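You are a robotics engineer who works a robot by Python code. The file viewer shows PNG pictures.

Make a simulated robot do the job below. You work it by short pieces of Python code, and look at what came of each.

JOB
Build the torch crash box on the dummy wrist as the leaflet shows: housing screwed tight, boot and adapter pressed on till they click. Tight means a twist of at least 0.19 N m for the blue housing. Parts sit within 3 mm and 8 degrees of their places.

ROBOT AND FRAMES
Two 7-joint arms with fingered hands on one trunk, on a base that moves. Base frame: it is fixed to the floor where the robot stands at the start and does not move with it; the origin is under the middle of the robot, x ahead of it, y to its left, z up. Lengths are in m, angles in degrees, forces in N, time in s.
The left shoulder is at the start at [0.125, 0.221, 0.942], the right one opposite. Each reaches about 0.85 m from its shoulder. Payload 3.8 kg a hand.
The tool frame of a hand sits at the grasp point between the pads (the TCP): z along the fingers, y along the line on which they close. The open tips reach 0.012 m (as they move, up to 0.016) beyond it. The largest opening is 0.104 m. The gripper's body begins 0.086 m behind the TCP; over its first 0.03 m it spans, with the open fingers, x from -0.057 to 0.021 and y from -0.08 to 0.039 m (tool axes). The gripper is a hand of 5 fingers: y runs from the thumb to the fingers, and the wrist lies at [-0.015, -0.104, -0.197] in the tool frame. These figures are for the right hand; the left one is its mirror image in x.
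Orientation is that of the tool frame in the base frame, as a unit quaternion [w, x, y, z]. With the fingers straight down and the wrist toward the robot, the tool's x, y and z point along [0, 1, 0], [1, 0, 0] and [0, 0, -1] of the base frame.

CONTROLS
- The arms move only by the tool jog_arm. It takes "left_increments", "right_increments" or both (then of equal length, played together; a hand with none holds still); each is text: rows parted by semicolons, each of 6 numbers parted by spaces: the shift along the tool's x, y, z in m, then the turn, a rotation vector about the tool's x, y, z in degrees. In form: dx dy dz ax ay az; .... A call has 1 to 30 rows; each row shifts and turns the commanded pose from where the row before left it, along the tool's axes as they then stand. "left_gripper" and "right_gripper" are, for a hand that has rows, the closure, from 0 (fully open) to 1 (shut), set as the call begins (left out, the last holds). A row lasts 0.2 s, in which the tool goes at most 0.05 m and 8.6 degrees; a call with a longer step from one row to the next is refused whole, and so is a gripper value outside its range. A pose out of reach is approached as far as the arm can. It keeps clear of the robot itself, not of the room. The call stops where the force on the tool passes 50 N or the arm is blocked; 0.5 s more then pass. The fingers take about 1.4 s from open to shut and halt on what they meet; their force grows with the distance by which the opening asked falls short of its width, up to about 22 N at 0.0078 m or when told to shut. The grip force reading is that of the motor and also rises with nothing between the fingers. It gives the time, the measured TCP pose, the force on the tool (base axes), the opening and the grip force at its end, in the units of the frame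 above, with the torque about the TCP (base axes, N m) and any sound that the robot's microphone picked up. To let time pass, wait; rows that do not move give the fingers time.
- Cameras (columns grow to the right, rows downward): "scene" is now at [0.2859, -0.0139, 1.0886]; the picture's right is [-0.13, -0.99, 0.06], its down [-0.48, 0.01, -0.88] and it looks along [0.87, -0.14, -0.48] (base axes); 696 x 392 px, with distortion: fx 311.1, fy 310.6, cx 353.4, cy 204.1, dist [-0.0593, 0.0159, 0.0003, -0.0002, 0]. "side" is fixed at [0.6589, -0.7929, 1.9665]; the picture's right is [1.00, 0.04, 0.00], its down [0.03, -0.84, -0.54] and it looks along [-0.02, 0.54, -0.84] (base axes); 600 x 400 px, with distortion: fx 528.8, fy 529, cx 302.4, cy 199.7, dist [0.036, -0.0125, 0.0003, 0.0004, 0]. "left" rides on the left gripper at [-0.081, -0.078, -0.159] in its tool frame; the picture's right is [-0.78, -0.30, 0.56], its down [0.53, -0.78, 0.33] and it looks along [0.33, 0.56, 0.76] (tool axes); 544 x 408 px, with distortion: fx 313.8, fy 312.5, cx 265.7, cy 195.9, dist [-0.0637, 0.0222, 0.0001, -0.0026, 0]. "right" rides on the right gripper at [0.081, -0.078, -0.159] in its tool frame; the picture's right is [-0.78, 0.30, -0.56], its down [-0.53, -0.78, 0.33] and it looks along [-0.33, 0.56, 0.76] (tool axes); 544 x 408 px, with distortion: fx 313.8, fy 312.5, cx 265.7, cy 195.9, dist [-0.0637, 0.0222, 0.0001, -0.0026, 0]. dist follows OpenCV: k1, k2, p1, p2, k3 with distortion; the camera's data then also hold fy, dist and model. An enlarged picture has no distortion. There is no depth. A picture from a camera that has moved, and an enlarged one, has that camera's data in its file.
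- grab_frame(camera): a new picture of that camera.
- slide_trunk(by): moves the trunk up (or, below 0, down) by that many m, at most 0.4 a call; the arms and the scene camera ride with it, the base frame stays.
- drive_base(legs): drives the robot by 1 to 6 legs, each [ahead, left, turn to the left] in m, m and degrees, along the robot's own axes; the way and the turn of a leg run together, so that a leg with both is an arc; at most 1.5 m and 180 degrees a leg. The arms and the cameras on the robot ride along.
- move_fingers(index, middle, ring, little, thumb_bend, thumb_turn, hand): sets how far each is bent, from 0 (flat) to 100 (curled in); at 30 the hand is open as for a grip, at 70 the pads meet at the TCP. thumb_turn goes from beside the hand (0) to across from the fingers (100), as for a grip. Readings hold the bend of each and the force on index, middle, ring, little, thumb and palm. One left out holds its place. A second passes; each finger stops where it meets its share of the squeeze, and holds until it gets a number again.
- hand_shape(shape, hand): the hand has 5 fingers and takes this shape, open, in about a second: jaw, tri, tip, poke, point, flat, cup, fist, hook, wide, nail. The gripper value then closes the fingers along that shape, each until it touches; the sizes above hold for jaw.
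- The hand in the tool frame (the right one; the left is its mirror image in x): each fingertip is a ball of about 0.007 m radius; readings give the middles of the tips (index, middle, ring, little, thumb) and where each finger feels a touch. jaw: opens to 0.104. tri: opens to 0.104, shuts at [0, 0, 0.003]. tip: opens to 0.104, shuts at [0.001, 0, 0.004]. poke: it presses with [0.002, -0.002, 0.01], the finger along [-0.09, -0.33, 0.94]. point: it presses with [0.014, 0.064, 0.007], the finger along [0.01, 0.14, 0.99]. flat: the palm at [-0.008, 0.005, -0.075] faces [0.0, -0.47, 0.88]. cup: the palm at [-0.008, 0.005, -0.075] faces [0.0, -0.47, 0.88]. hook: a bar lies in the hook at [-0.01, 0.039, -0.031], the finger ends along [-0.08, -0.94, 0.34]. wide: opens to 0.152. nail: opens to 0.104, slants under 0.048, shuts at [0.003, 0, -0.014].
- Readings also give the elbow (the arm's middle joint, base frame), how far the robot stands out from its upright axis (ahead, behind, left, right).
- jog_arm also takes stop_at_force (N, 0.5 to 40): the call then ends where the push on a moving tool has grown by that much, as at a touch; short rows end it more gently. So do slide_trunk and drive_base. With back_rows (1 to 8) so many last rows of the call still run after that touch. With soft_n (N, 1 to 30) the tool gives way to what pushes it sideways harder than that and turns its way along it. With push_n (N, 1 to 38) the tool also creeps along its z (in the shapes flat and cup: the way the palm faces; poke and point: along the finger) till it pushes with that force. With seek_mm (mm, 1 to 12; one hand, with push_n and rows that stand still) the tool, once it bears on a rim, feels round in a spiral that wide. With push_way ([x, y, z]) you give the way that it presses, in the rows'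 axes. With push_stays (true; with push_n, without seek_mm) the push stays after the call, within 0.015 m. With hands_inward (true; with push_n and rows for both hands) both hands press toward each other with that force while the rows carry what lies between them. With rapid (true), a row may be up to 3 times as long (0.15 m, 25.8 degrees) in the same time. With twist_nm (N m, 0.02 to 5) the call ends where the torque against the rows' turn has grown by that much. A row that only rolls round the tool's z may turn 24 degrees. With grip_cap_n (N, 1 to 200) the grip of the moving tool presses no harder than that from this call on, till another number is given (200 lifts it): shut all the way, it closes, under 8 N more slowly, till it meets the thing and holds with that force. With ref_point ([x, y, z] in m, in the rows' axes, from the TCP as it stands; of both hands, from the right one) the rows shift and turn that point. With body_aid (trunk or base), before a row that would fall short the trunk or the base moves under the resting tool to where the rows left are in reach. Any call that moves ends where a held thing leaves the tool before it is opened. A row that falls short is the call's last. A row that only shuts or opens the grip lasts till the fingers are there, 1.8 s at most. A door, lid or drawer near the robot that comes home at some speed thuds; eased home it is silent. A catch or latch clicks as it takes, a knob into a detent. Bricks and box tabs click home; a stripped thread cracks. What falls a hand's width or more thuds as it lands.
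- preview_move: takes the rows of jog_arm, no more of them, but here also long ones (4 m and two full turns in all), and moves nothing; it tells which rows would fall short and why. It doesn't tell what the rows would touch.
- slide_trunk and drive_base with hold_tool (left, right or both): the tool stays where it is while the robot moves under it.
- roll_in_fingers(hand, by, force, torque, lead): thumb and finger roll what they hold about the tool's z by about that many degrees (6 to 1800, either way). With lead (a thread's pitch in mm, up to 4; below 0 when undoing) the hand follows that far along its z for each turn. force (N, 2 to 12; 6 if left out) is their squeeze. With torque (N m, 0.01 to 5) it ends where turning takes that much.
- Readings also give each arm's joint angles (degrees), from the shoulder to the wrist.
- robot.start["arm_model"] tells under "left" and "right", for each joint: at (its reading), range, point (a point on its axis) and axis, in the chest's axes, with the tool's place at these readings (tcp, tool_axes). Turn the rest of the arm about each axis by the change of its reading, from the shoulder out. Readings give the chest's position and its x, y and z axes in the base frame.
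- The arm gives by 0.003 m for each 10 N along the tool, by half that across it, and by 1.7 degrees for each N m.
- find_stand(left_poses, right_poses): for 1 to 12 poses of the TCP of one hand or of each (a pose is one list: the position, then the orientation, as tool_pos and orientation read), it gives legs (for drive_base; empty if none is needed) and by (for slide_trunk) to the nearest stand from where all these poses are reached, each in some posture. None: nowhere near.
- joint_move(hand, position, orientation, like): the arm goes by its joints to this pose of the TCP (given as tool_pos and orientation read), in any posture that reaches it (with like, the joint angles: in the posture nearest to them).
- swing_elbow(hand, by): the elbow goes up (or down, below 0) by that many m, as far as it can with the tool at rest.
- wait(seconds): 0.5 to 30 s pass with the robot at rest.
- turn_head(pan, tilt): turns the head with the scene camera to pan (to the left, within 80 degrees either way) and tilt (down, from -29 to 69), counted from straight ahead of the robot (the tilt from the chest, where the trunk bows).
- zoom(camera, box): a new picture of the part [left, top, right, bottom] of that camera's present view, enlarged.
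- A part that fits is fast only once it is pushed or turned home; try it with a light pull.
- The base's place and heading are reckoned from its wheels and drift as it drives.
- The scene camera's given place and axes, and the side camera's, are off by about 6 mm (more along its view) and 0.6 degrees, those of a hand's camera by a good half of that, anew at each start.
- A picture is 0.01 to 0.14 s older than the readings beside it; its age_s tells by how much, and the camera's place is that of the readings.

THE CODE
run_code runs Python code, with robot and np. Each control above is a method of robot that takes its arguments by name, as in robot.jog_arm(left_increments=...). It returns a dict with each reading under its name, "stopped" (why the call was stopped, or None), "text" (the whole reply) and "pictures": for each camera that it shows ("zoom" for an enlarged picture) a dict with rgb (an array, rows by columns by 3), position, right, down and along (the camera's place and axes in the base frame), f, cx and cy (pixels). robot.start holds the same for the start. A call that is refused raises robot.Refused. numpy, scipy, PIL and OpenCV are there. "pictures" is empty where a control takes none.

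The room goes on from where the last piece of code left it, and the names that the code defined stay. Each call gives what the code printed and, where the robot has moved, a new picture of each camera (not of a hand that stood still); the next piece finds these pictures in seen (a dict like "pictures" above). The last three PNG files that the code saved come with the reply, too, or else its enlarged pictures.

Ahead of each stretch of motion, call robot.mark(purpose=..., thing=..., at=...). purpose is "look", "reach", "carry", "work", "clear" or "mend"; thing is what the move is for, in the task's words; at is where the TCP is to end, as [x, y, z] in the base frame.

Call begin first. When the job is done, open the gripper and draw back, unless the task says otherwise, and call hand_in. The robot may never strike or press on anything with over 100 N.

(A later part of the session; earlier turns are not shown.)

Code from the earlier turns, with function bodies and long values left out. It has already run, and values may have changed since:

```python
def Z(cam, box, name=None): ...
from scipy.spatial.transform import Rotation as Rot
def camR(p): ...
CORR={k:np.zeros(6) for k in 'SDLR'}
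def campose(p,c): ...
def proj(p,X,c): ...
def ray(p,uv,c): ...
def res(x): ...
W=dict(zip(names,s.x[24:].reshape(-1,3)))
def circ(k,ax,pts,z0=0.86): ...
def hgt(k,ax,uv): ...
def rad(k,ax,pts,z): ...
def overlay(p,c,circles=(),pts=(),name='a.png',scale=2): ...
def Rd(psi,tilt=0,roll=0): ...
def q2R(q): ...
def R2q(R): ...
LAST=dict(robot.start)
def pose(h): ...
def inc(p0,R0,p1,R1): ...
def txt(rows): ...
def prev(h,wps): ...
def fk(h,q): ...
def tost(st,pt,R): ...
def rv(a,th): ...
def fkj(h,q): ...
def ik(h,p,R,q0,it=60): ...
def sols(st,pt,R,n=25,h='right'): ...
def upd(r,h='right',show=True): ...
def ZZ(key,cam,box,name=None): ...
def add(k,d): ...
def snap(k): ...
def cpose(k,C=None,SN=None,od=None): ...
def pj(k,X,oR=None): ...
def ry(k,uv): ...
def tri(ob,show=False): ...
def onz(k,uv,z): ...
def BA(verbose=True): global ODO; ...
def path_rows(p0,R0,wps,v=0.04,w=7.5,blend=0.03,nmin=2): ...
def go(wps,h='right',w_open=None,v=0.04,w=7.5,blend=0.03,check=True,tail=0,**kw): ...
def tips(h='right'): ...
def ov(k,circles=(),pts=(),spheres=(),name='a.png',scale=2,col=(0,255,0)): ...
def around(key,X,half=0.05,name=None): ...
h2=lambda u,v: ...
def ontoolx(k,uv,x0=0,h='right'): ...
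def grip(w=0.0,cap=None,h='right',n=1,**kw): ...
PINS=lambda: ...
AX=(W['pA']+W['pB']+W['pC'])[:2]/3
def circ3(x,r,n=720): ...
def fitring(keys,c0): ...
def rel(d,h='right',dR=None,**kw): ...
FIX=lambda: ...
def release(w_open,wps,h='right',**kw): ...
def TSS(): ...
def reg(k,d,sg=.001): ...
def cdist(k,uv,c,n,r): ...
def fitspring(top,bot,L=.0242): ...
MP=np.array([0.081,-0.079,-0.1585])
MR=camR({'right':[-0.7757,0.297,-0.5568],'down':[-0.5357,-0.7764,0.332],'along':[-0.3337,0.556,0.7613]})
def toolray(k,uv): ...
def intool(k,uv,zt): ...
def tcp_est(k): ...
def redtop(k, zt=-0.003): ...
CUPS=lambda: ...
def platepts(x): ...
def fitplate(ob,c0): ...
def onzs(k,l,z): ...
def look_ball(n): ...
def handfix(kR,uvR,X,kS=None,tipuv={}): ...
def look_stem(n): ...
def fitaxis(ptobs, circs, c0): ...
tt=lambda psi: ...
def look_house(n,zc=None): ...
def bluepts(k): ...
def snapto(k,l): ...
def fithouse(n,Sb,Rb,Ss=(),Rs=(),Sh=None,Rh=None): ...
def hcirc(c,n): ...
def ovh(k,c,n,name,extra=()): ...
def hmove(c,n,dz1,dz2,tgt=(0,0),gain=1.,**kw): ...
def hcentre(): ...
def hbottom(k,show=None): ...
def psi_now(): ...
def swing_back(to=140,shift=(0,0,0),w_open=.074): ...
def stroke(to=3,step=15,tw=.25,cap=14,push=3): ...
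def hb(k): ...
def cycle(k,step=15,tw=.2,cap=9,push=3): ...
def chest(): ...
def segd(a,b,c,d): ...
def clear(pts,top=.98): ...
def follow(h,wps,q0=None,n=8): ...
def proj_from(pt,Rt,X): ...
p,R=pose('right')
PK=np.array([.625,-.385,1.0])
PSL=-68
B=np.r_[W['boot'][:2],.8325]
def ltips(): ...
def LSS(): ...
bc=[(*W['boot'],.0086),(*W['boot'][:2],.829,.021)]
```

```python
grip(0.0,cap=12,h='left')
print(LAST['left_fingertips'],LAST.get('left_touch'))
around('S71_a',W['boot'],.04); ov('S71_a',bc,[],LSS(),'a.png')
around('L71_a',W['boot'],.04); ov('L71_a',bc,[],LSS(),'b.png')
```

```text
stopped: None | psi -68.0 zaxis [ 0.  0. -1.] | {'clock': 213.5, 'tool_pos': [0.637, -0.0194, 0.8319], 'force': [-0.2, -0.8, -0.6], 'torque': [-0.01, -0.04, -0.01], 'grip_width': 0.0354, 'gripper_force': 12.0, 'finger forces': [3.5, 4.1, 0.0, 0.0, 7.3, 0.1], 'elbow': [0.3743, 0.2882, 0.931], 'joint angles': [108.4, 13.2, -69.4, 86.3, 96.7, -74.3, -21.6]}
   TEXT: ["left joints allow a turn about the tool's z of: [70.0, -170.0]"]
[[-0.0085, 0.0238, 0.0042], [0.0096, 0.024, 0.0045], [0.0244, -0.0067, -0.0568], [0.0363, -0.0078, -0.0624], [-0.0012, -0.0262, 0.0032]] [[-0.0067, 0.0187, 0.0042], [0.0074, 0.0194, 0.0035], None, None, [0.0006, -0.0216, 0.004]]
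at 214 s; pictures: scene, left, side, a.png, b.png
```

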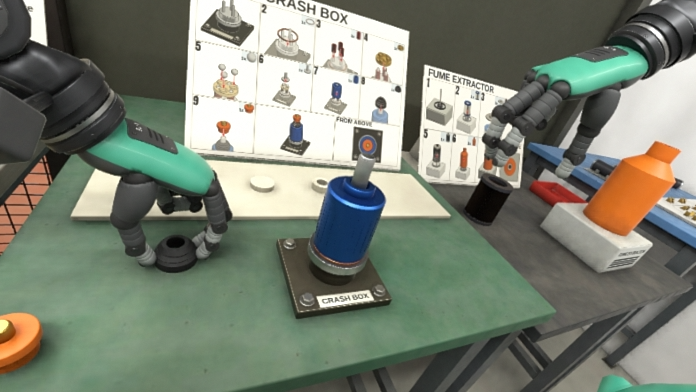

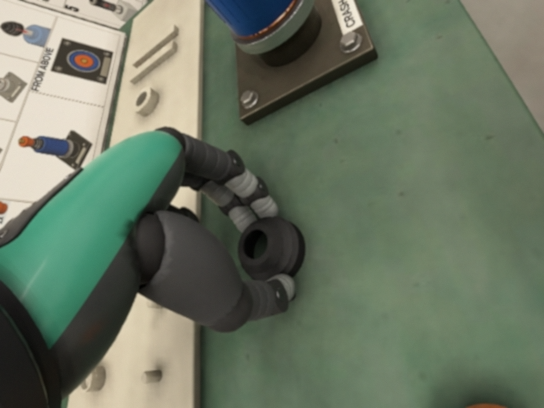

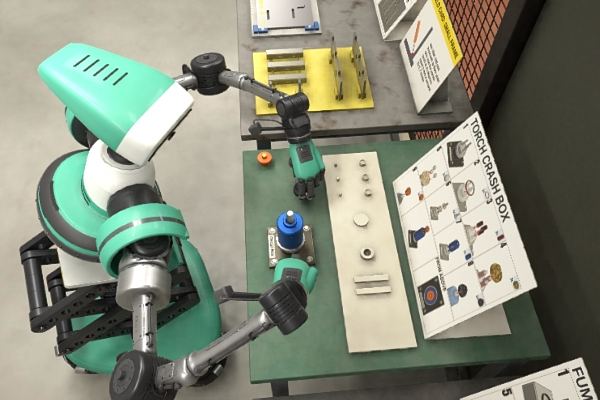

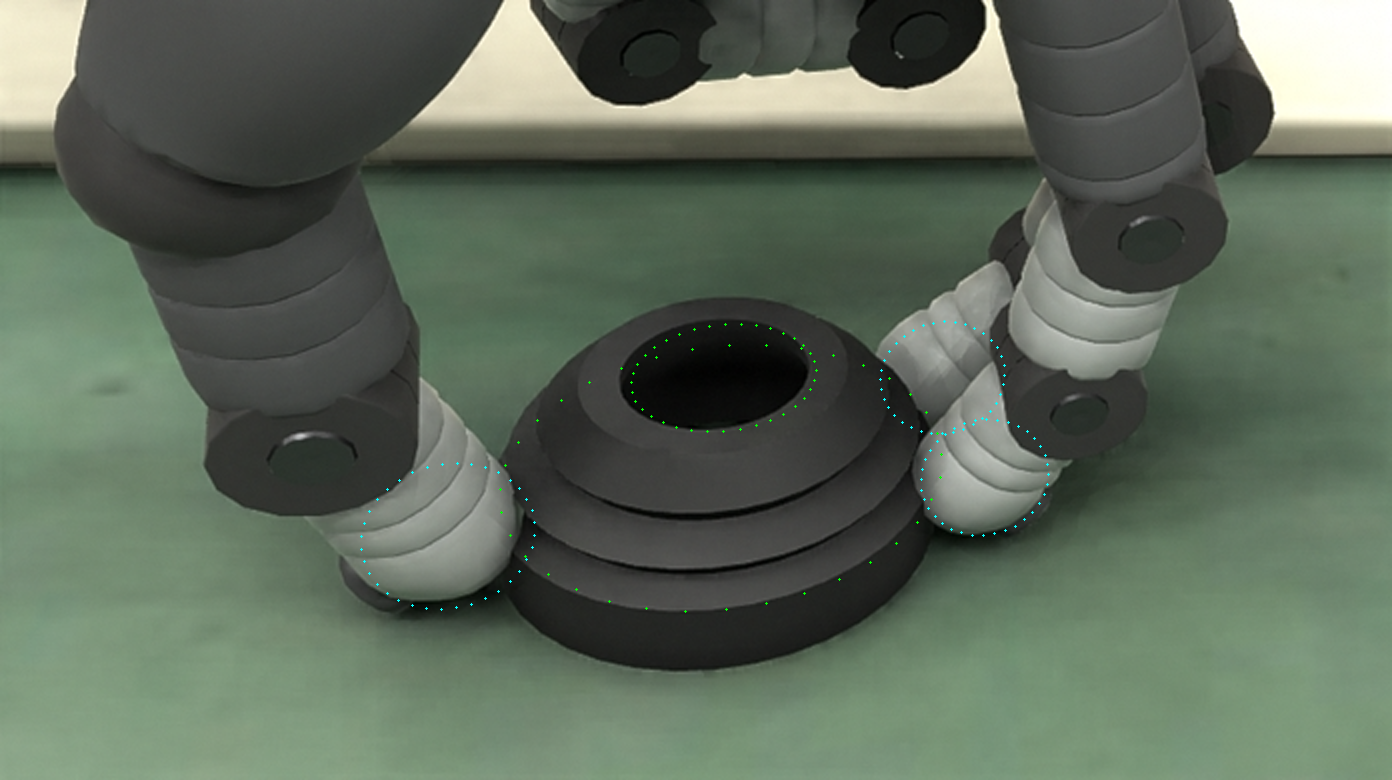

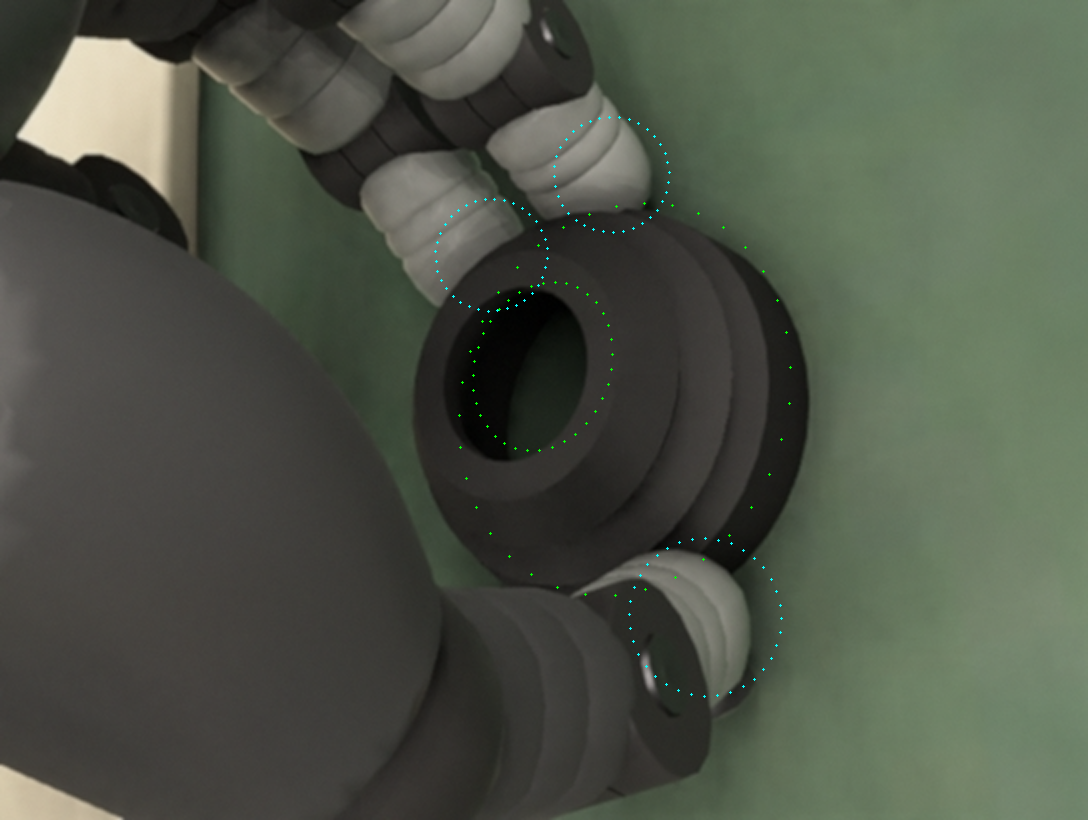

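```python
ST=np.array([.6179,-.1853,.977])
p,R=pose('left'); R1=Rd(PSL); off=R1@np.array([.0005,-.0008,0])
T=np.r_[ST[:2]-off[:2],.996]
robot.mark(purpose='carry',thing='black boot',at=[float(T[0]),float(T[1]),.952])
go([(p+[0,0,.03],R1),(np.r_[p[0]-.005,p[1]-.03,1.012],R1),(np.r_[T[:2],1.012],R1),(T,R1)],h='left',v=.035,blend=.04)
BT=np.array([.0005,-.0008,-.011])
def look_boot(n,half=.04):
    p,R=pose('left'); c=lambda dz:p+R@(BT+[0,0,dz])
    cc=[(*c(0),.0086),(*c(.0138),.021),(*c(.0228),.021),(*AX,.947,.015)]
    if p[2]>.985: cc.append((*ST,.0068))
    X=np.r_[AX,(p[2]+.955)/2]
    for k,nm in((f'S{n}_a','a.png'),(f'R{n}_a','b.png'),(f'L{n}_a','c.png')):
        around(k,X,half); ov(k,cc,[],[],nm)
look_boot(72,.045)
print(LAST['left_fingertips'],LAST.get('left_touch'))
```

```text
stopped: None | psi -68.0 zaxis [ 0.  0. -1.] | {'clock': 216.6, 'tool_pos': [0.6175, -0.1855, 0.9982], 'force': [-0.4, 0.5, 0.4], 'torque': [-0.01, 0.02, 0.01], 'grip_width': 0.0345, 'gripper_force': 12.3, 'finger forces': [5.5, 5.4, 0.0, 0.0, 9.8, 0.1], 'elbow': [0.381, 0.1445, 1.0859], 'joint angles': [143.9, -12.5, -80.1, 58.8, 124.3, -71.0, -15.6]}
   TEXT: ["left joints allow a turn about the tool's z of: [20.0, -50.0]"]
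   err mm [-0.2  0.7  2.2] deg [0.   0.   0.01]
[[-0.009, 0.0226, 0.0042], [0.009, 0.0229, 0.0027], [0.0259, -0.0036, -0.066], [0.0375, -0.0043, -0.0713], [-0.0016, -0.0265, 0.0025]] [[-0.0069, 0.0182, 0.0044], [0.0081, 0.019, 0.0041], None, None, [0.0, -0.0208, 0.0051]]
at 217 s; pictures: scene, left, side, a.png, b.png, c.png
```

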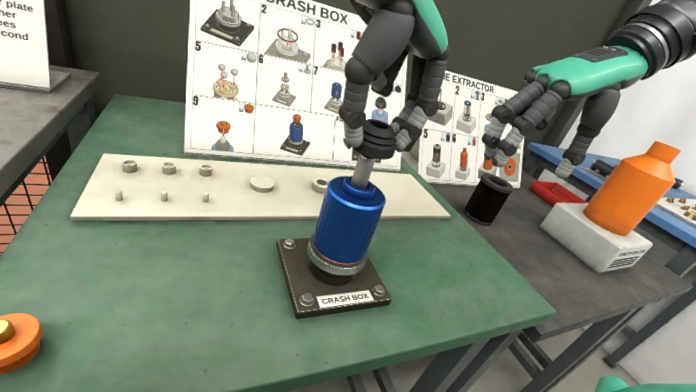

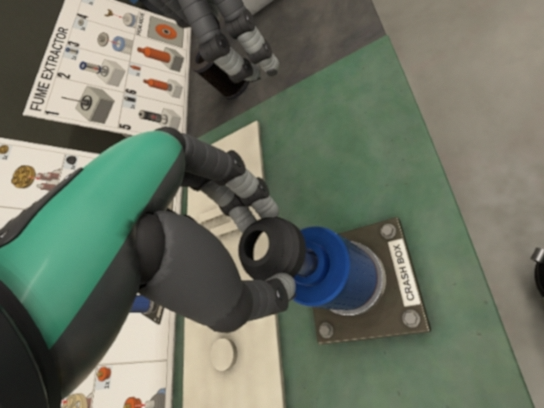

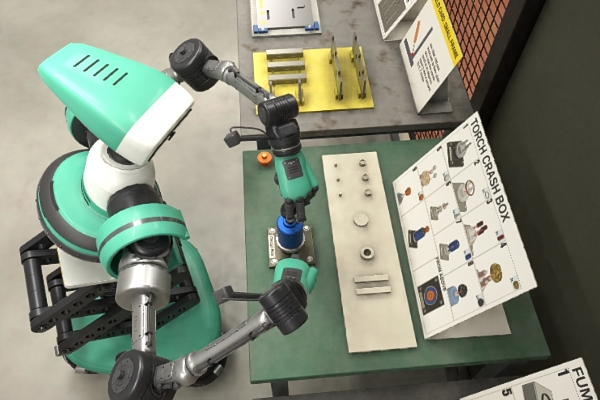

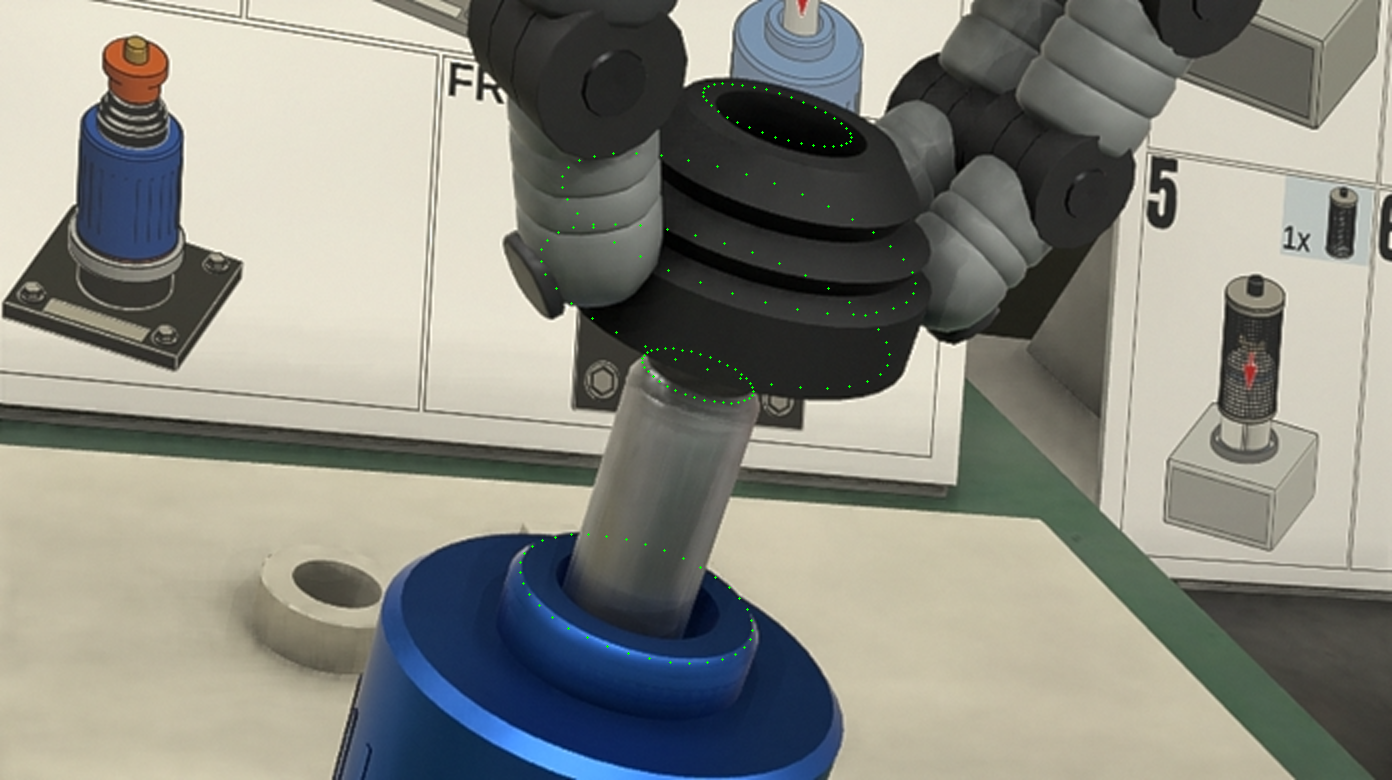

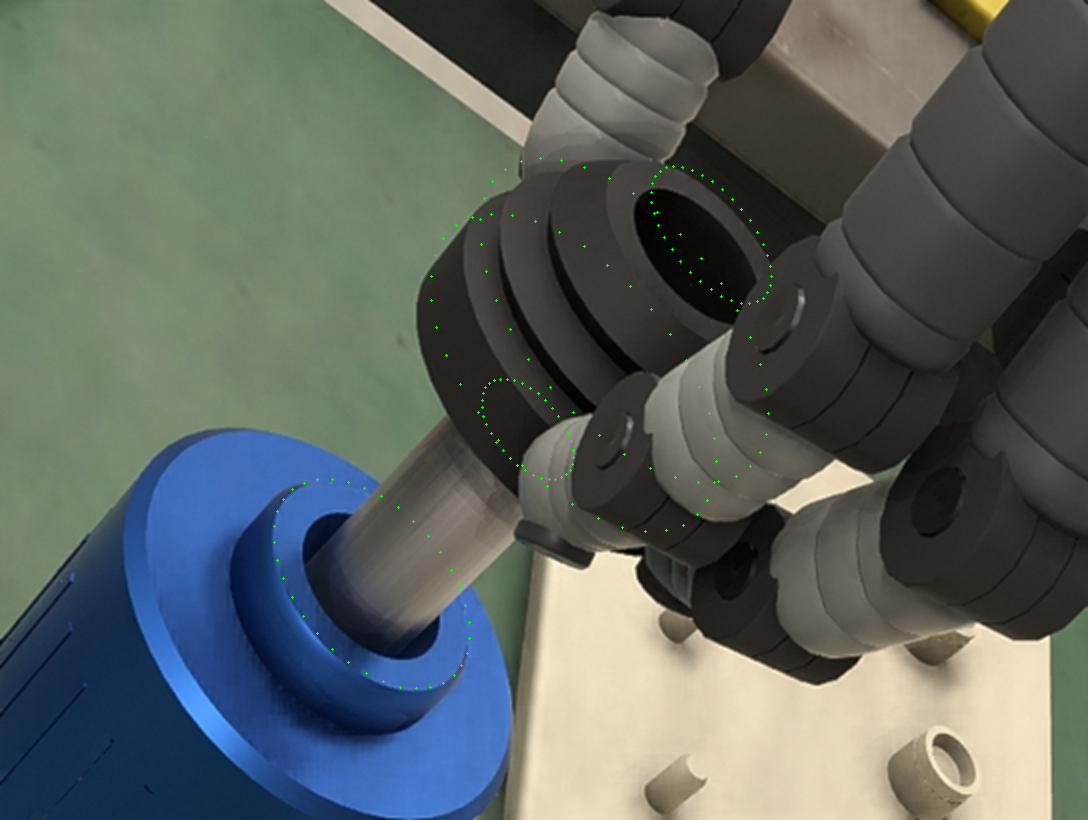

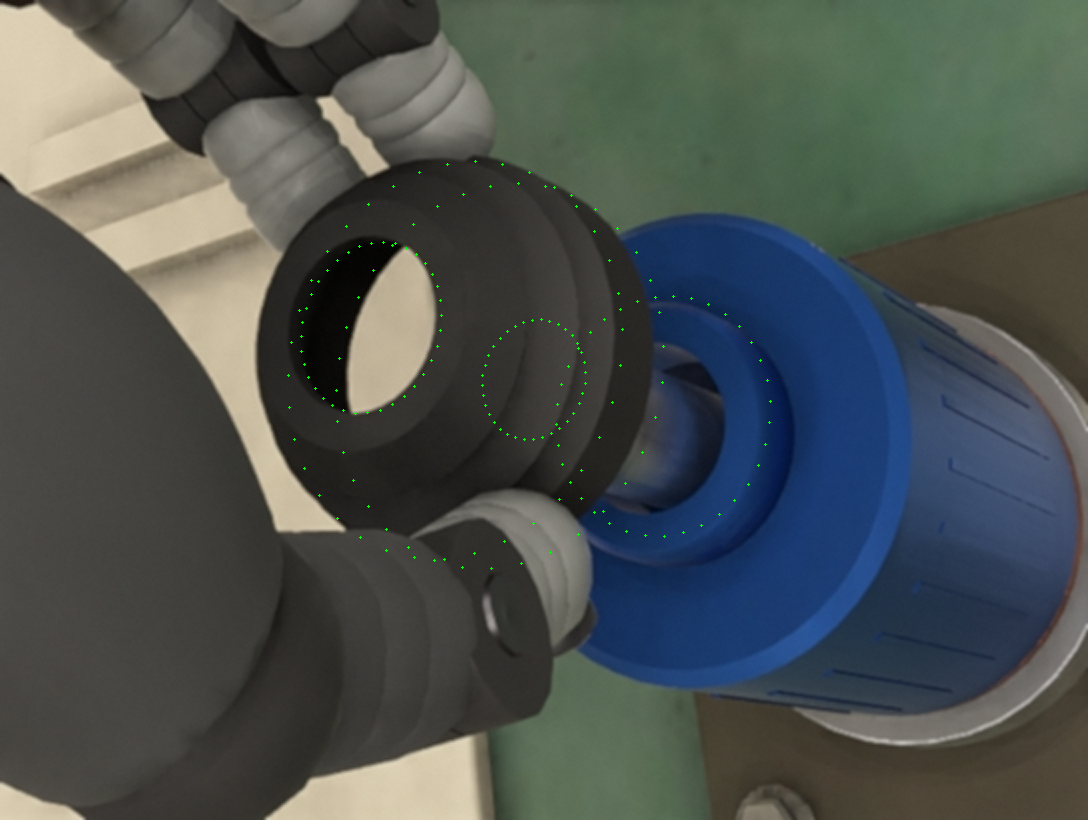

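```python
N0=np.r_[AX,.947]
def reltri(obs,refs,X0=N0):
    ob={}
    for k,uv in obs.items():
        d=np.array(h2(*refs[k]))-pj(k,X0) if k in refs else 0
        ob[k]=np.array(h2(*uv))-d
    return tri(ob,True)
for k in('S72_a','R72_a','L72_a'): print(k,np.round(pj(k,N0)*2+.5,1))
o={'S72_a':(791,122),'R72_a':(697,257),'L72_a':(364,325)}
rf={k:pj(k,N0)*2+.5+np.array(d) for k,d in (('S72_a',(0,1)),('R72_a',(-2,1)),('L72_a',(-7,7)))}
X1=reltri(o,rf); X2=reltri({k:o[k] for k in('S72_a','R72_a')},rf)
print((X1[:2]-ST[:2])*1000,(X2[:2]-ST[:2])*1000,(X2[:2]-AX)*1000)
around('S72_b',[*AX,.99],.025); ov('S72_b',[(*X2,.0086),(*X2[:2],X2[2]-.0138,.021),(*X2[:2],X2[2]-.0228,.021),(*ST,.0068),(*ST[:2],.965,.008)],[],[],'a.png')
around('R72_b',[*AX,.99],.035); ov('R72_b',[(*X2,.0086),(*X2[:2],X2[2]-.0138,.021),(*X2[:2],X2[2]-.0228,.021),(*ST,.0068),(*ST[:2],.965,.008)],[],[],'b.png')
```

```text
S72_a [636.7 596.2]
R72_a [373.6 583. ]
L72_a [659.1 413. ]
[ 0.618  -0.1863  1.0081] {'S72_a': [-2.1, 2.2], 'R72_a': [2.9, -1.6], 'L72_a': [1.1, -3.0]}
[ 0.6178 -0.1868  1.0082] {'S72_a': [0.4, 2.4], 'R72_a': [2.2, -1.2]}
[ 0.11346549 -0.97346462] [-0.09201402 -1.48793803] [ 0.58305183 -0.34200621]
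at 217 s; pictures: a.png, b.png
```

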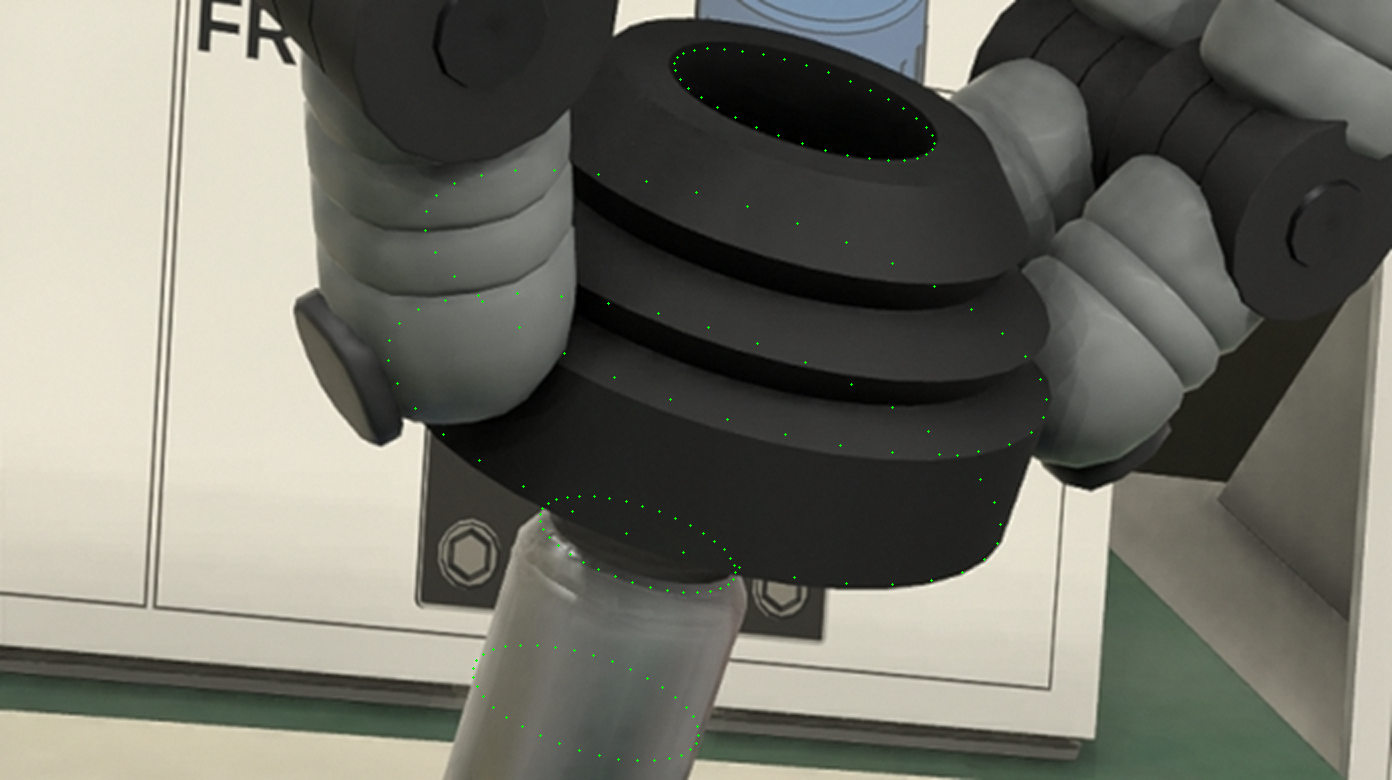

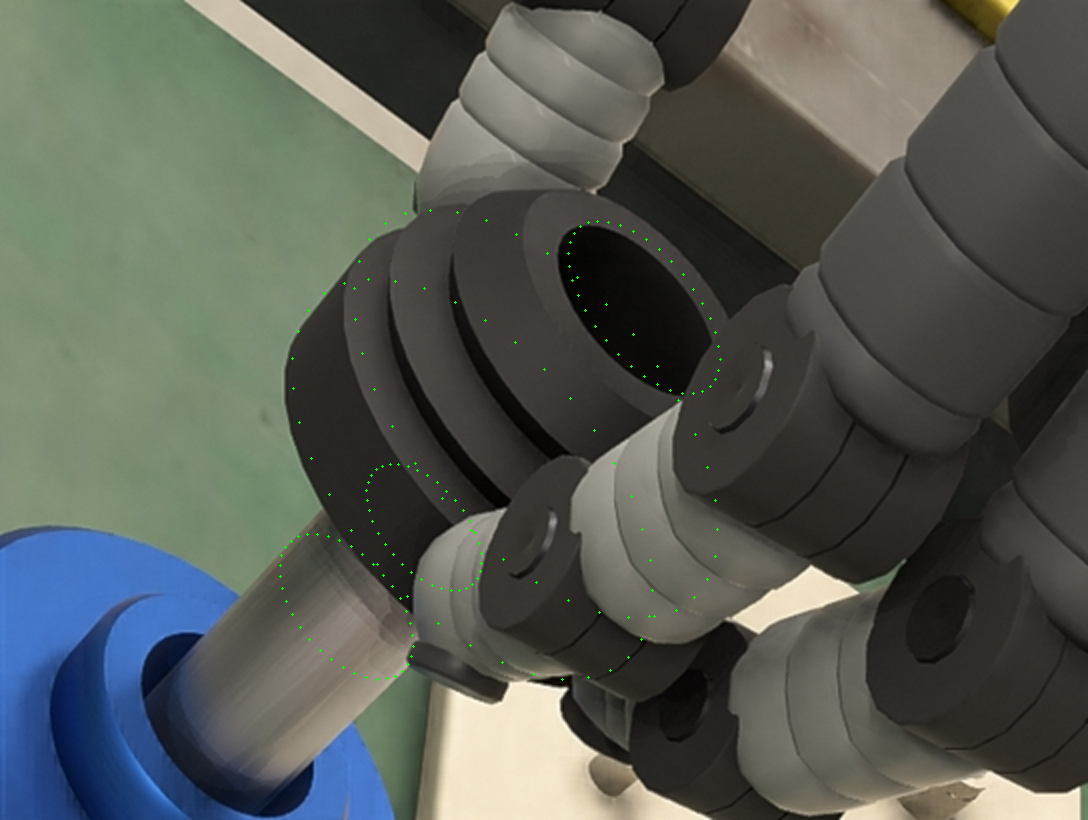

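```python
pb0=pose('left')[0].copy()
rel([[0,.0009,-.008],[-.0002,.0009,-.034]],h='left',v=.005,stop_at_force=3)
print((pose('left')[0]-pb0)*1000)
BT=np.array([.0005,-.0004,-.0102])
look_boot(73,.035)
```

```text
stopped: None | psi -68.0 zaxis [ 0.    -0.002 -1.   ] | {'clock': 219.0, 'tool_pos': [0.6181, -0.1862, 0.9621], 'force': [0.6, -0.6, 1.1], 'torque': [0.03, 0.05, -0.02], 'grip_width': 0.0338, 'gripper_force': 11.8, 'finger forces': [5.1, 5.6, 0.1, 0.0, 9.4, 0.1], 'elbow': [0.3802, 0.16, 1.0906], 'joint angles': [143.7, -9.8, -86.6, 65.4, 127.6, -64.2, -15.7]}
   TEXT: ["left joints allow a turn about the tool's z of: [30.0, -40.0]"]
   err mm [ 0.8 -1.6 -2.1] deg [-0.11 -0.02 -0.  ]
[  0.6  -0.7 -36.1]
at 219 s; pictures: scene, left, side, a.png, b.png, c.png
```

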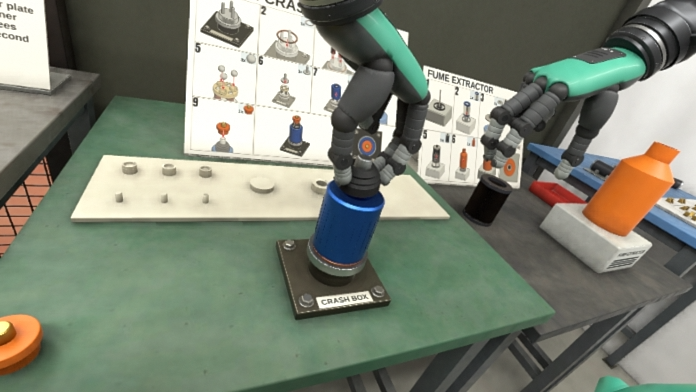

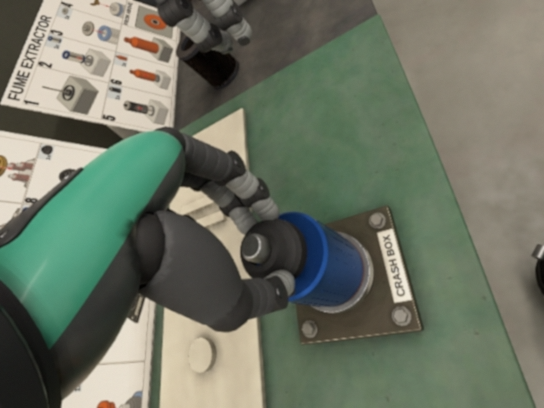

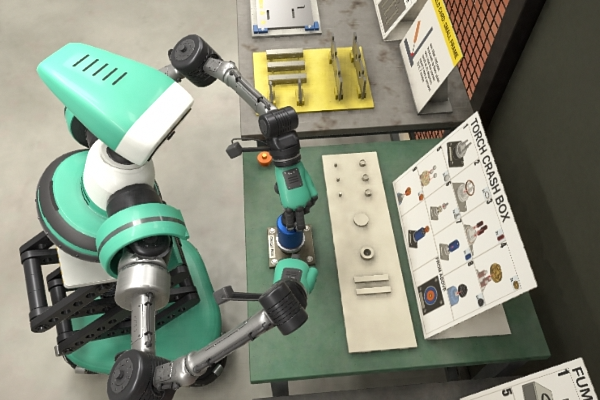

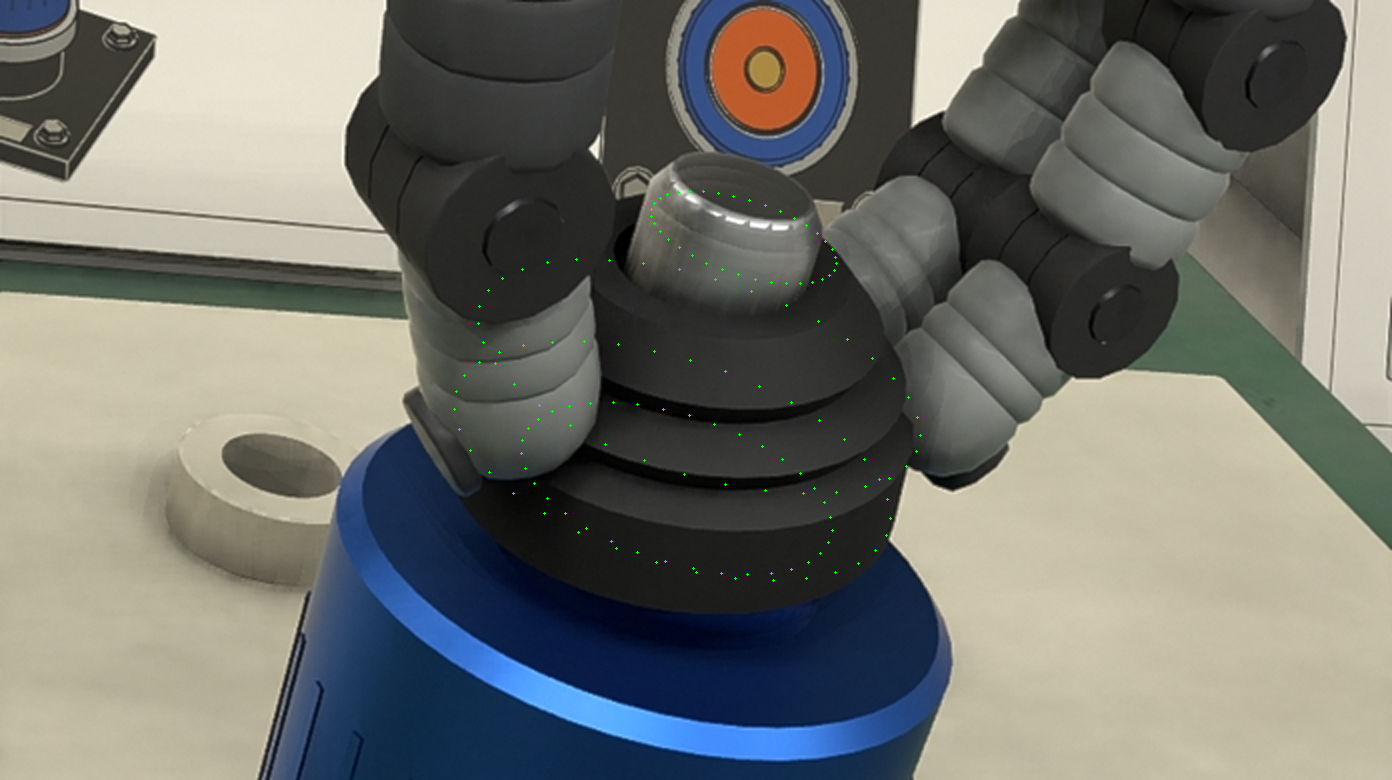

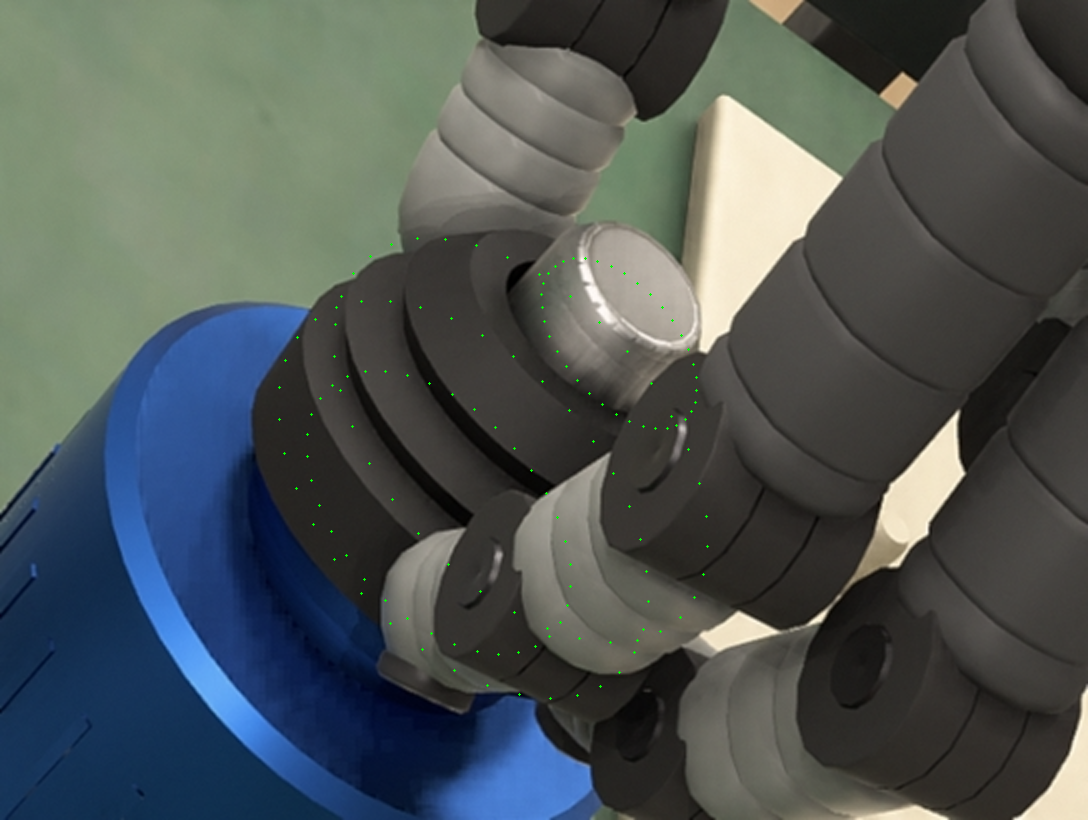

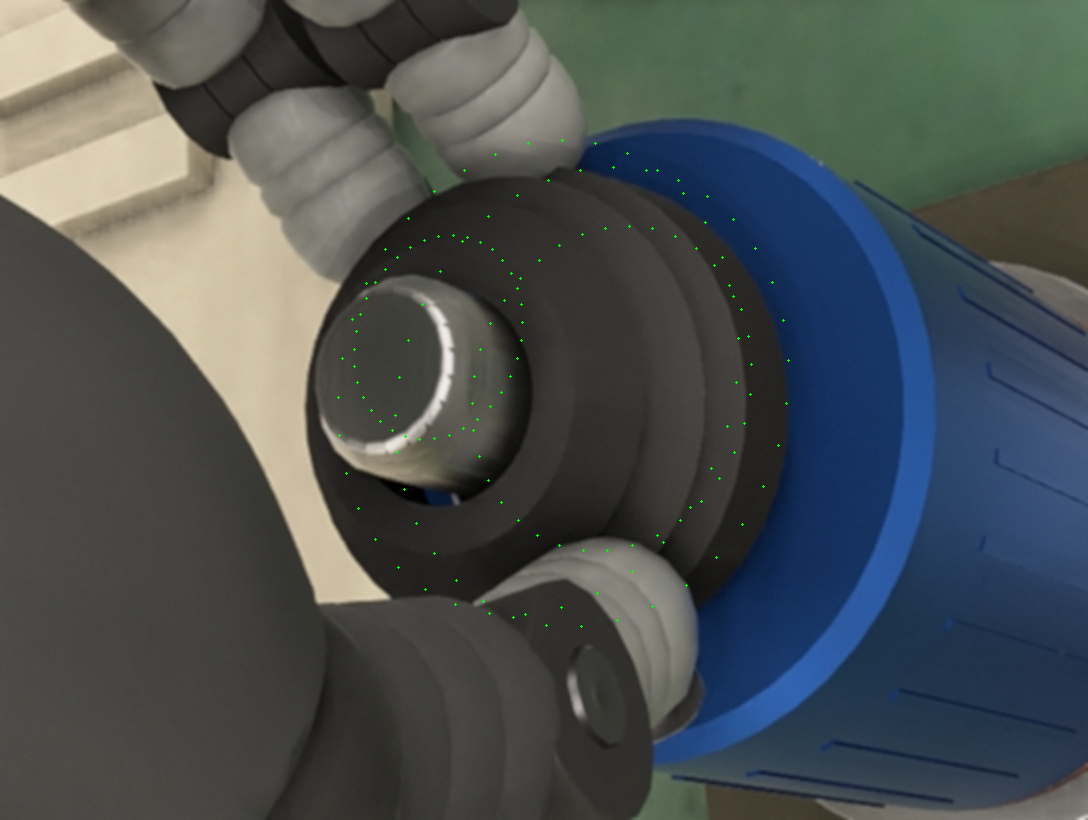

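```python
print(LAST['left_fingertips'],LAST.get('left_touch'))
around('S73_b',[*AX,.958],.027); ov('S73_b',[(*AX,.9373,.0298)],[],[],'a.png')
around('R73_b',[*AX,.955],.033); ov('R73_b',[(*AX,.9373,.0298)],[],[],'b.png')
around('L73_b',[*AX,.955],.033); ov('L73_b',[(*AX,.9373,.0298)],[],[],'c.png')
```

```text
[[-0.0091, 0.0211, 0.0044], [0.009, 0.0229, 0.0027], [0.0259, -0.0036, -0.066], [0.0375, -0.0043, -0.0713], [-0.0008, -0.0239, 0.0021]] [[-0.0072, 0.0172, 0.0039], [0.0087, 0.0185, 0.0039], None, None, [-0.0002, -0.0191, 0.004]]
at 219 s; pictures: a.png, b.png, c.png
```

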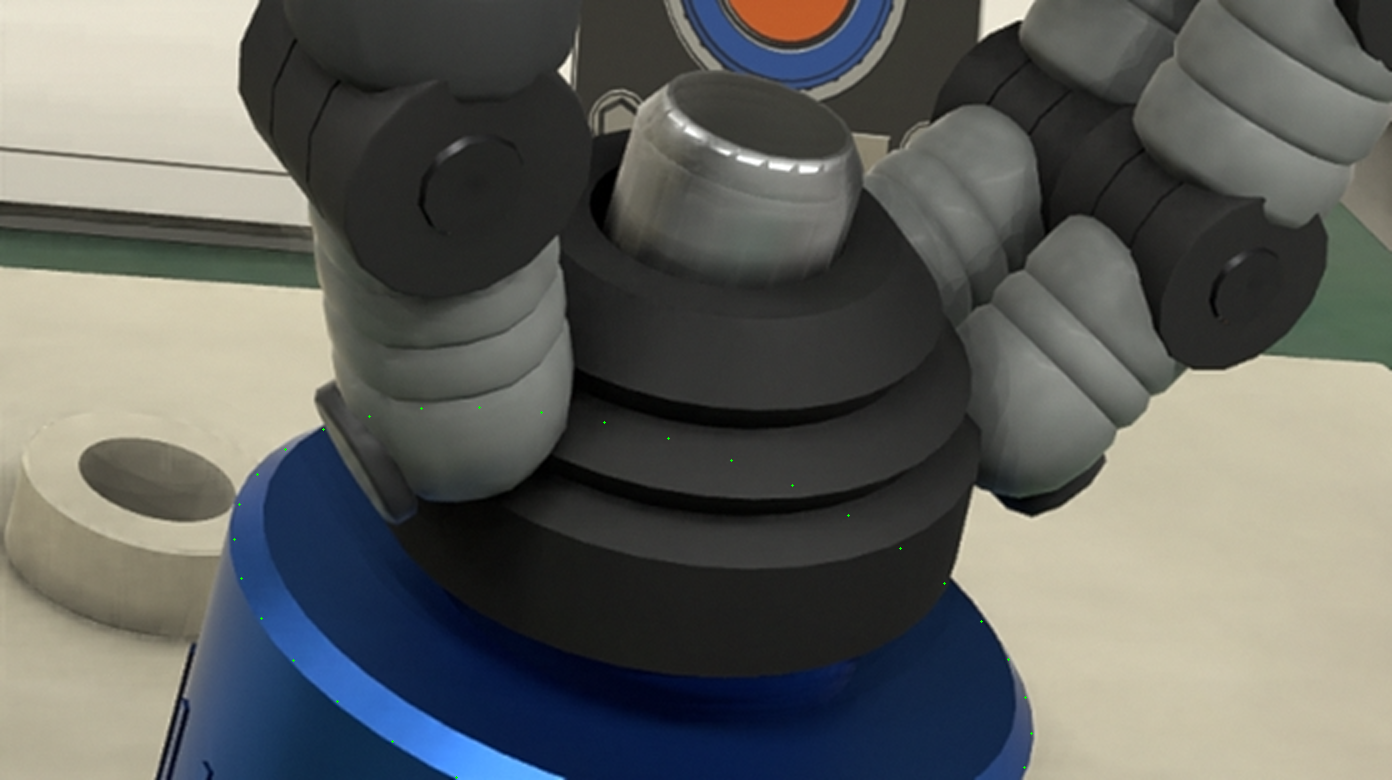

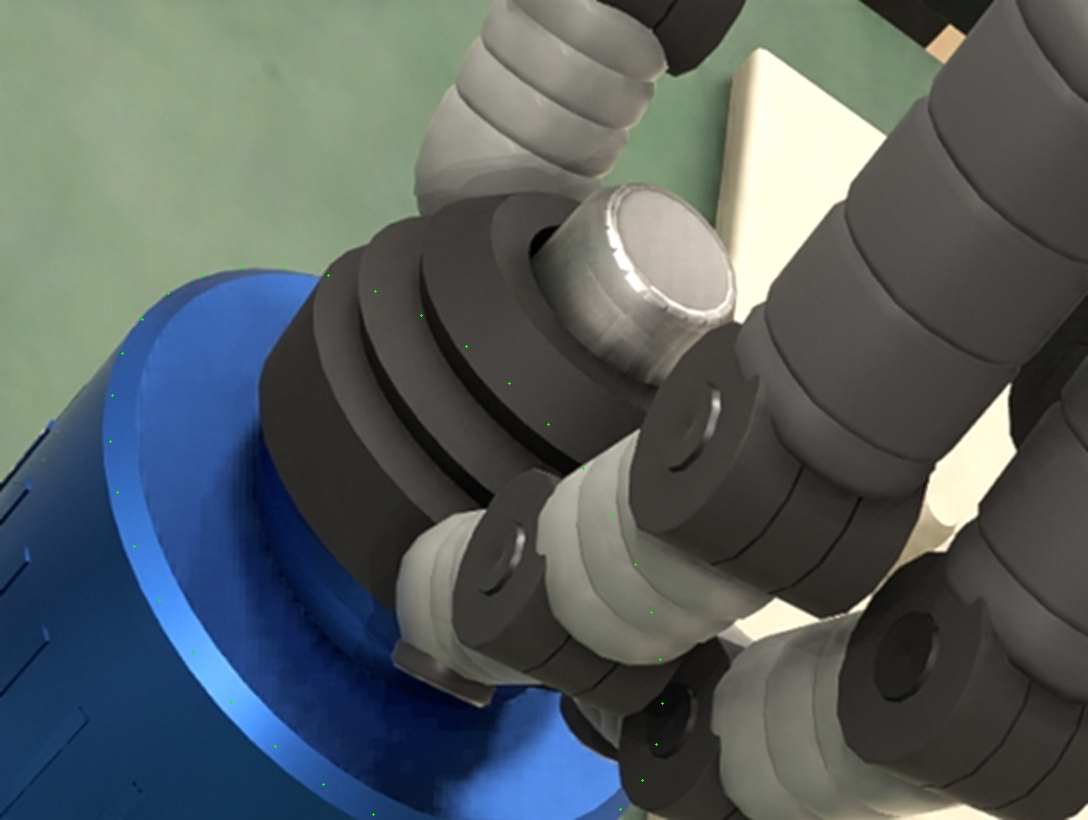

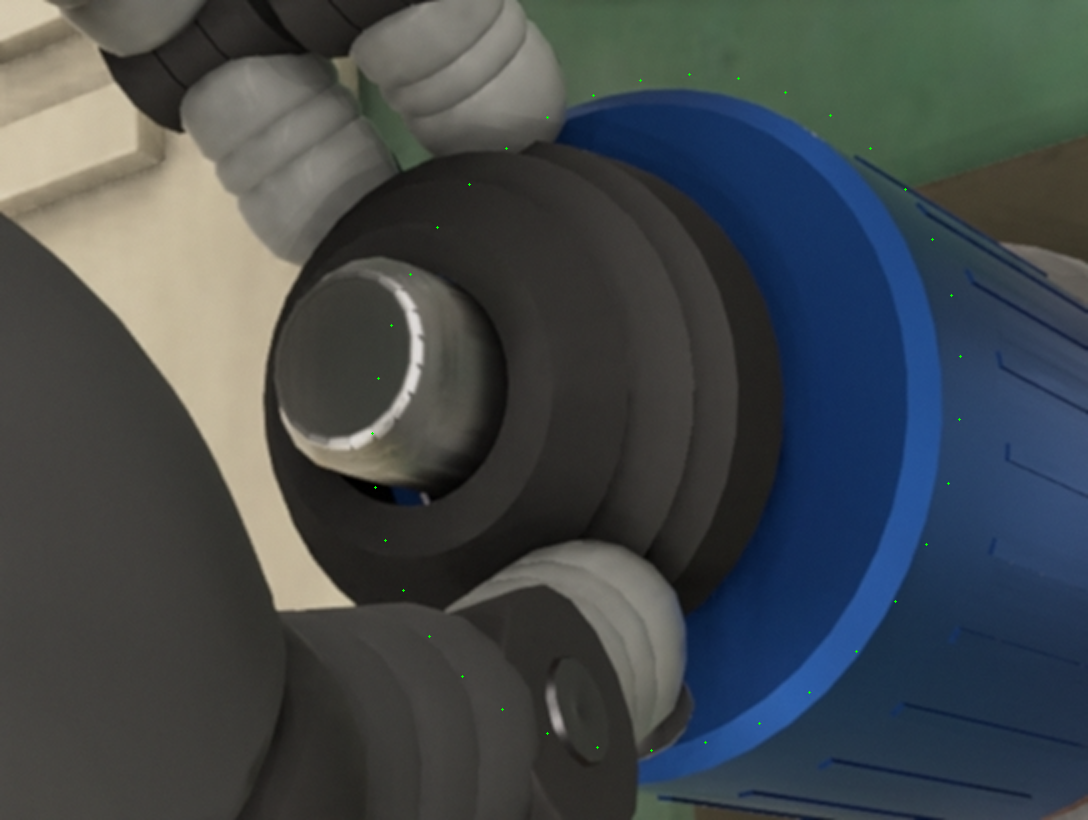

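```python
cs=[]
def add(k,pts,h,r,d=(0,0)):
    for u in pts: cs.append((k,np.array(h2(u[0]+d[0],u[1]+d[1])),h,r))
add('S73_b',[(560,522),(650,558),(740,568),(830,556),(920,510),(965,465)],.009,.021)
add('S73_b',[(440,590),(520,637),(620,668),(720,677),(820,668),(900,636)],0,.021)
add('S73_b',[(592,200),(620,248),(700,279),(780,283),(830,266)],.0228,.0088)
add('R73_b',[(315,310),(325,370),(365,440),(420,500)],.009,.021,(6,-2))
add('R73_b',[(260,395),(275,460),(320,535),(380,600)],0,.021,(6,-2))
add('R73_b',[(530,245),(545,295),(590,348),(640,381)],.0228,.0088,(6,-2))
c,n=fitaxis([],cs,np.r_[AX,.948]); print((c[:2]-AX)*1000)
add('L73_b',[(650,195),(710,275),(738,380),(725,480),(690,555)],.009,.021,(18,-16))
add('L73_b',[(740,250),(780,370),(775,480),(730,570)],0,.021,(18,-16))
add('L73_b',[(507,380),(485,460),(420,505),(365,490)],.0228,.0088,(18,-16))
c,n=fitaxis([],cs,np.r_[AX,.948]); print((c[:2]-AX)*1000, (c+n*.0228-np.r_[AX,0])*1000)
print(np.round(ltips(),4))
```

```text
c [ 0.6178 -0.1848  0.9466] lean [-2.2  6. ] res [ 2.5 -2.4 -2.   1.5  7.3  0.7 -0.8 -2.3 -2.3 -1.  -1.3 -2.4  3.6  1.3
  2.2  2.4  0.2  0.1 -1.8 -0.6  1.6  0.7 -1.  -1.2 -1.7  0.1  0.6  1.
  0. ]
[0.56831053 1.61475318]
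c [ 0.6188 -0.1855  0.9465] lean [-2.9  7.3] res [ 3.4 -1.9 -2.1  0.7  5.9  1.1 -1.4 -2.6 -2.8 -1.9 -2.7 -3.7  4.2  2.3
  2.7  1.8 -1.1 -2.2 -2.6 -0.8  1.7 -1.6 -1.7 -1.  -0.9 -2.6  0.4  1.7
  1.8  1.3  1.5  0.4  0.8  0.9 -1.2  1.5 -0.1  0.5  4.8  1.8 -2.8 -3.2]
[1.55668374 0.95126764] [3.97280273e-01 3.82347701e+00 9.69074643e+02]
[[ 0.6176 -0.2092  0.9577]
 [ 0.635  -0.2041  0.9594]
 [ 0.6407 -0.173   1.0281]
 [ 0.6512 -0.168   1.0334]
 [ 0.6084 -0.1643  0.96  ]]
at 219 s; pictures: none, as the robot has not moved
```

```python
c=np.array([.6182,-.1852,.9466]); n=np.array([-.044,.113,1.])
p,R=pose('left'); dR=Rot.from_rotvec(.8*np.array([n[1],-n[0],0])).as_matrix(); R1=dR@R
cn=p+dR@(c-p); d=np.r_[AX+[.0003,.0004]-cn[:2],c[2]-cn[2]]; print(d*1000)
robot.mark(purpose='work',thing='black boot',at=[float(p[0]+d[0]),float(p[1]+d[1]),.953])
go([(p+d+[0,0,-.0005],R1),(p+d+[0,0,-.010],R1)],h='left',v=.002,w=2.,blend=.001,stop_at_force=6)
print(LAST['left_fingertips'],LAST.get('left_touch'))
def look3(n,z=.955,circ=()):
    cc=[(*AX,.9373,.0298)]+list(circ)
    for k,nm,hf in((f'S{n}_a','a.png',.027),(f'R{n}_a','b.png',.033),(f'L{n}_a','c.png',.033)):
        around(k,[*AX,z],hf); ov(k,cc,[],[],nm)
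look3(74,.953,[(*AX,.9395,.021),(*AX,.9485,.021)])
```

```text
[-0.13184913 -2.24101112 -0.15962341]
stopped: None | psi -67.7 zaxis [-0.035  0.087 -0.996] | {'clock': 221.5, 'tool_pos': [0.6178, -0.1879, 0.954], 'force': [0.9, -0.2, 4.9], 'torque': [0.09, 0.02, 0.03], 'grip_width': 0.0338, 'gripper_force': 12.1, 'finger forces': [5.1, 6.7, 0.0, 0.0, 12.0, 0.0], 'elbow': [0.3814, 0.1335, 1.0906], 'joint angles': [144.7, -14.5, -87.2, 59.7, 127.2, -69.7, -16.1]}
   TEXT: ["left joints allow a turn about the tool's z of: [20.0, -30.0]"]
   err mm [-0.2  0.5  2.1] deg [-0.08  0.01  0.27]
[[-0.009, 0.0221, 0.003], [0.0094, 0.0225, 0.0042], [0.0259, -0.0036, -0.066], [0.0375, -0.0043, -0.0713], [0.0004, -0.0244, 0.0019]] [[-0.0067, 0.0171, 0.0049], [0.0088, 0.0179, 0.0038], None, None, [0.0011, -0.0199, 0.003]]
at 221 s; pictures: scene, left, side, a.png, b.png, c.png
```

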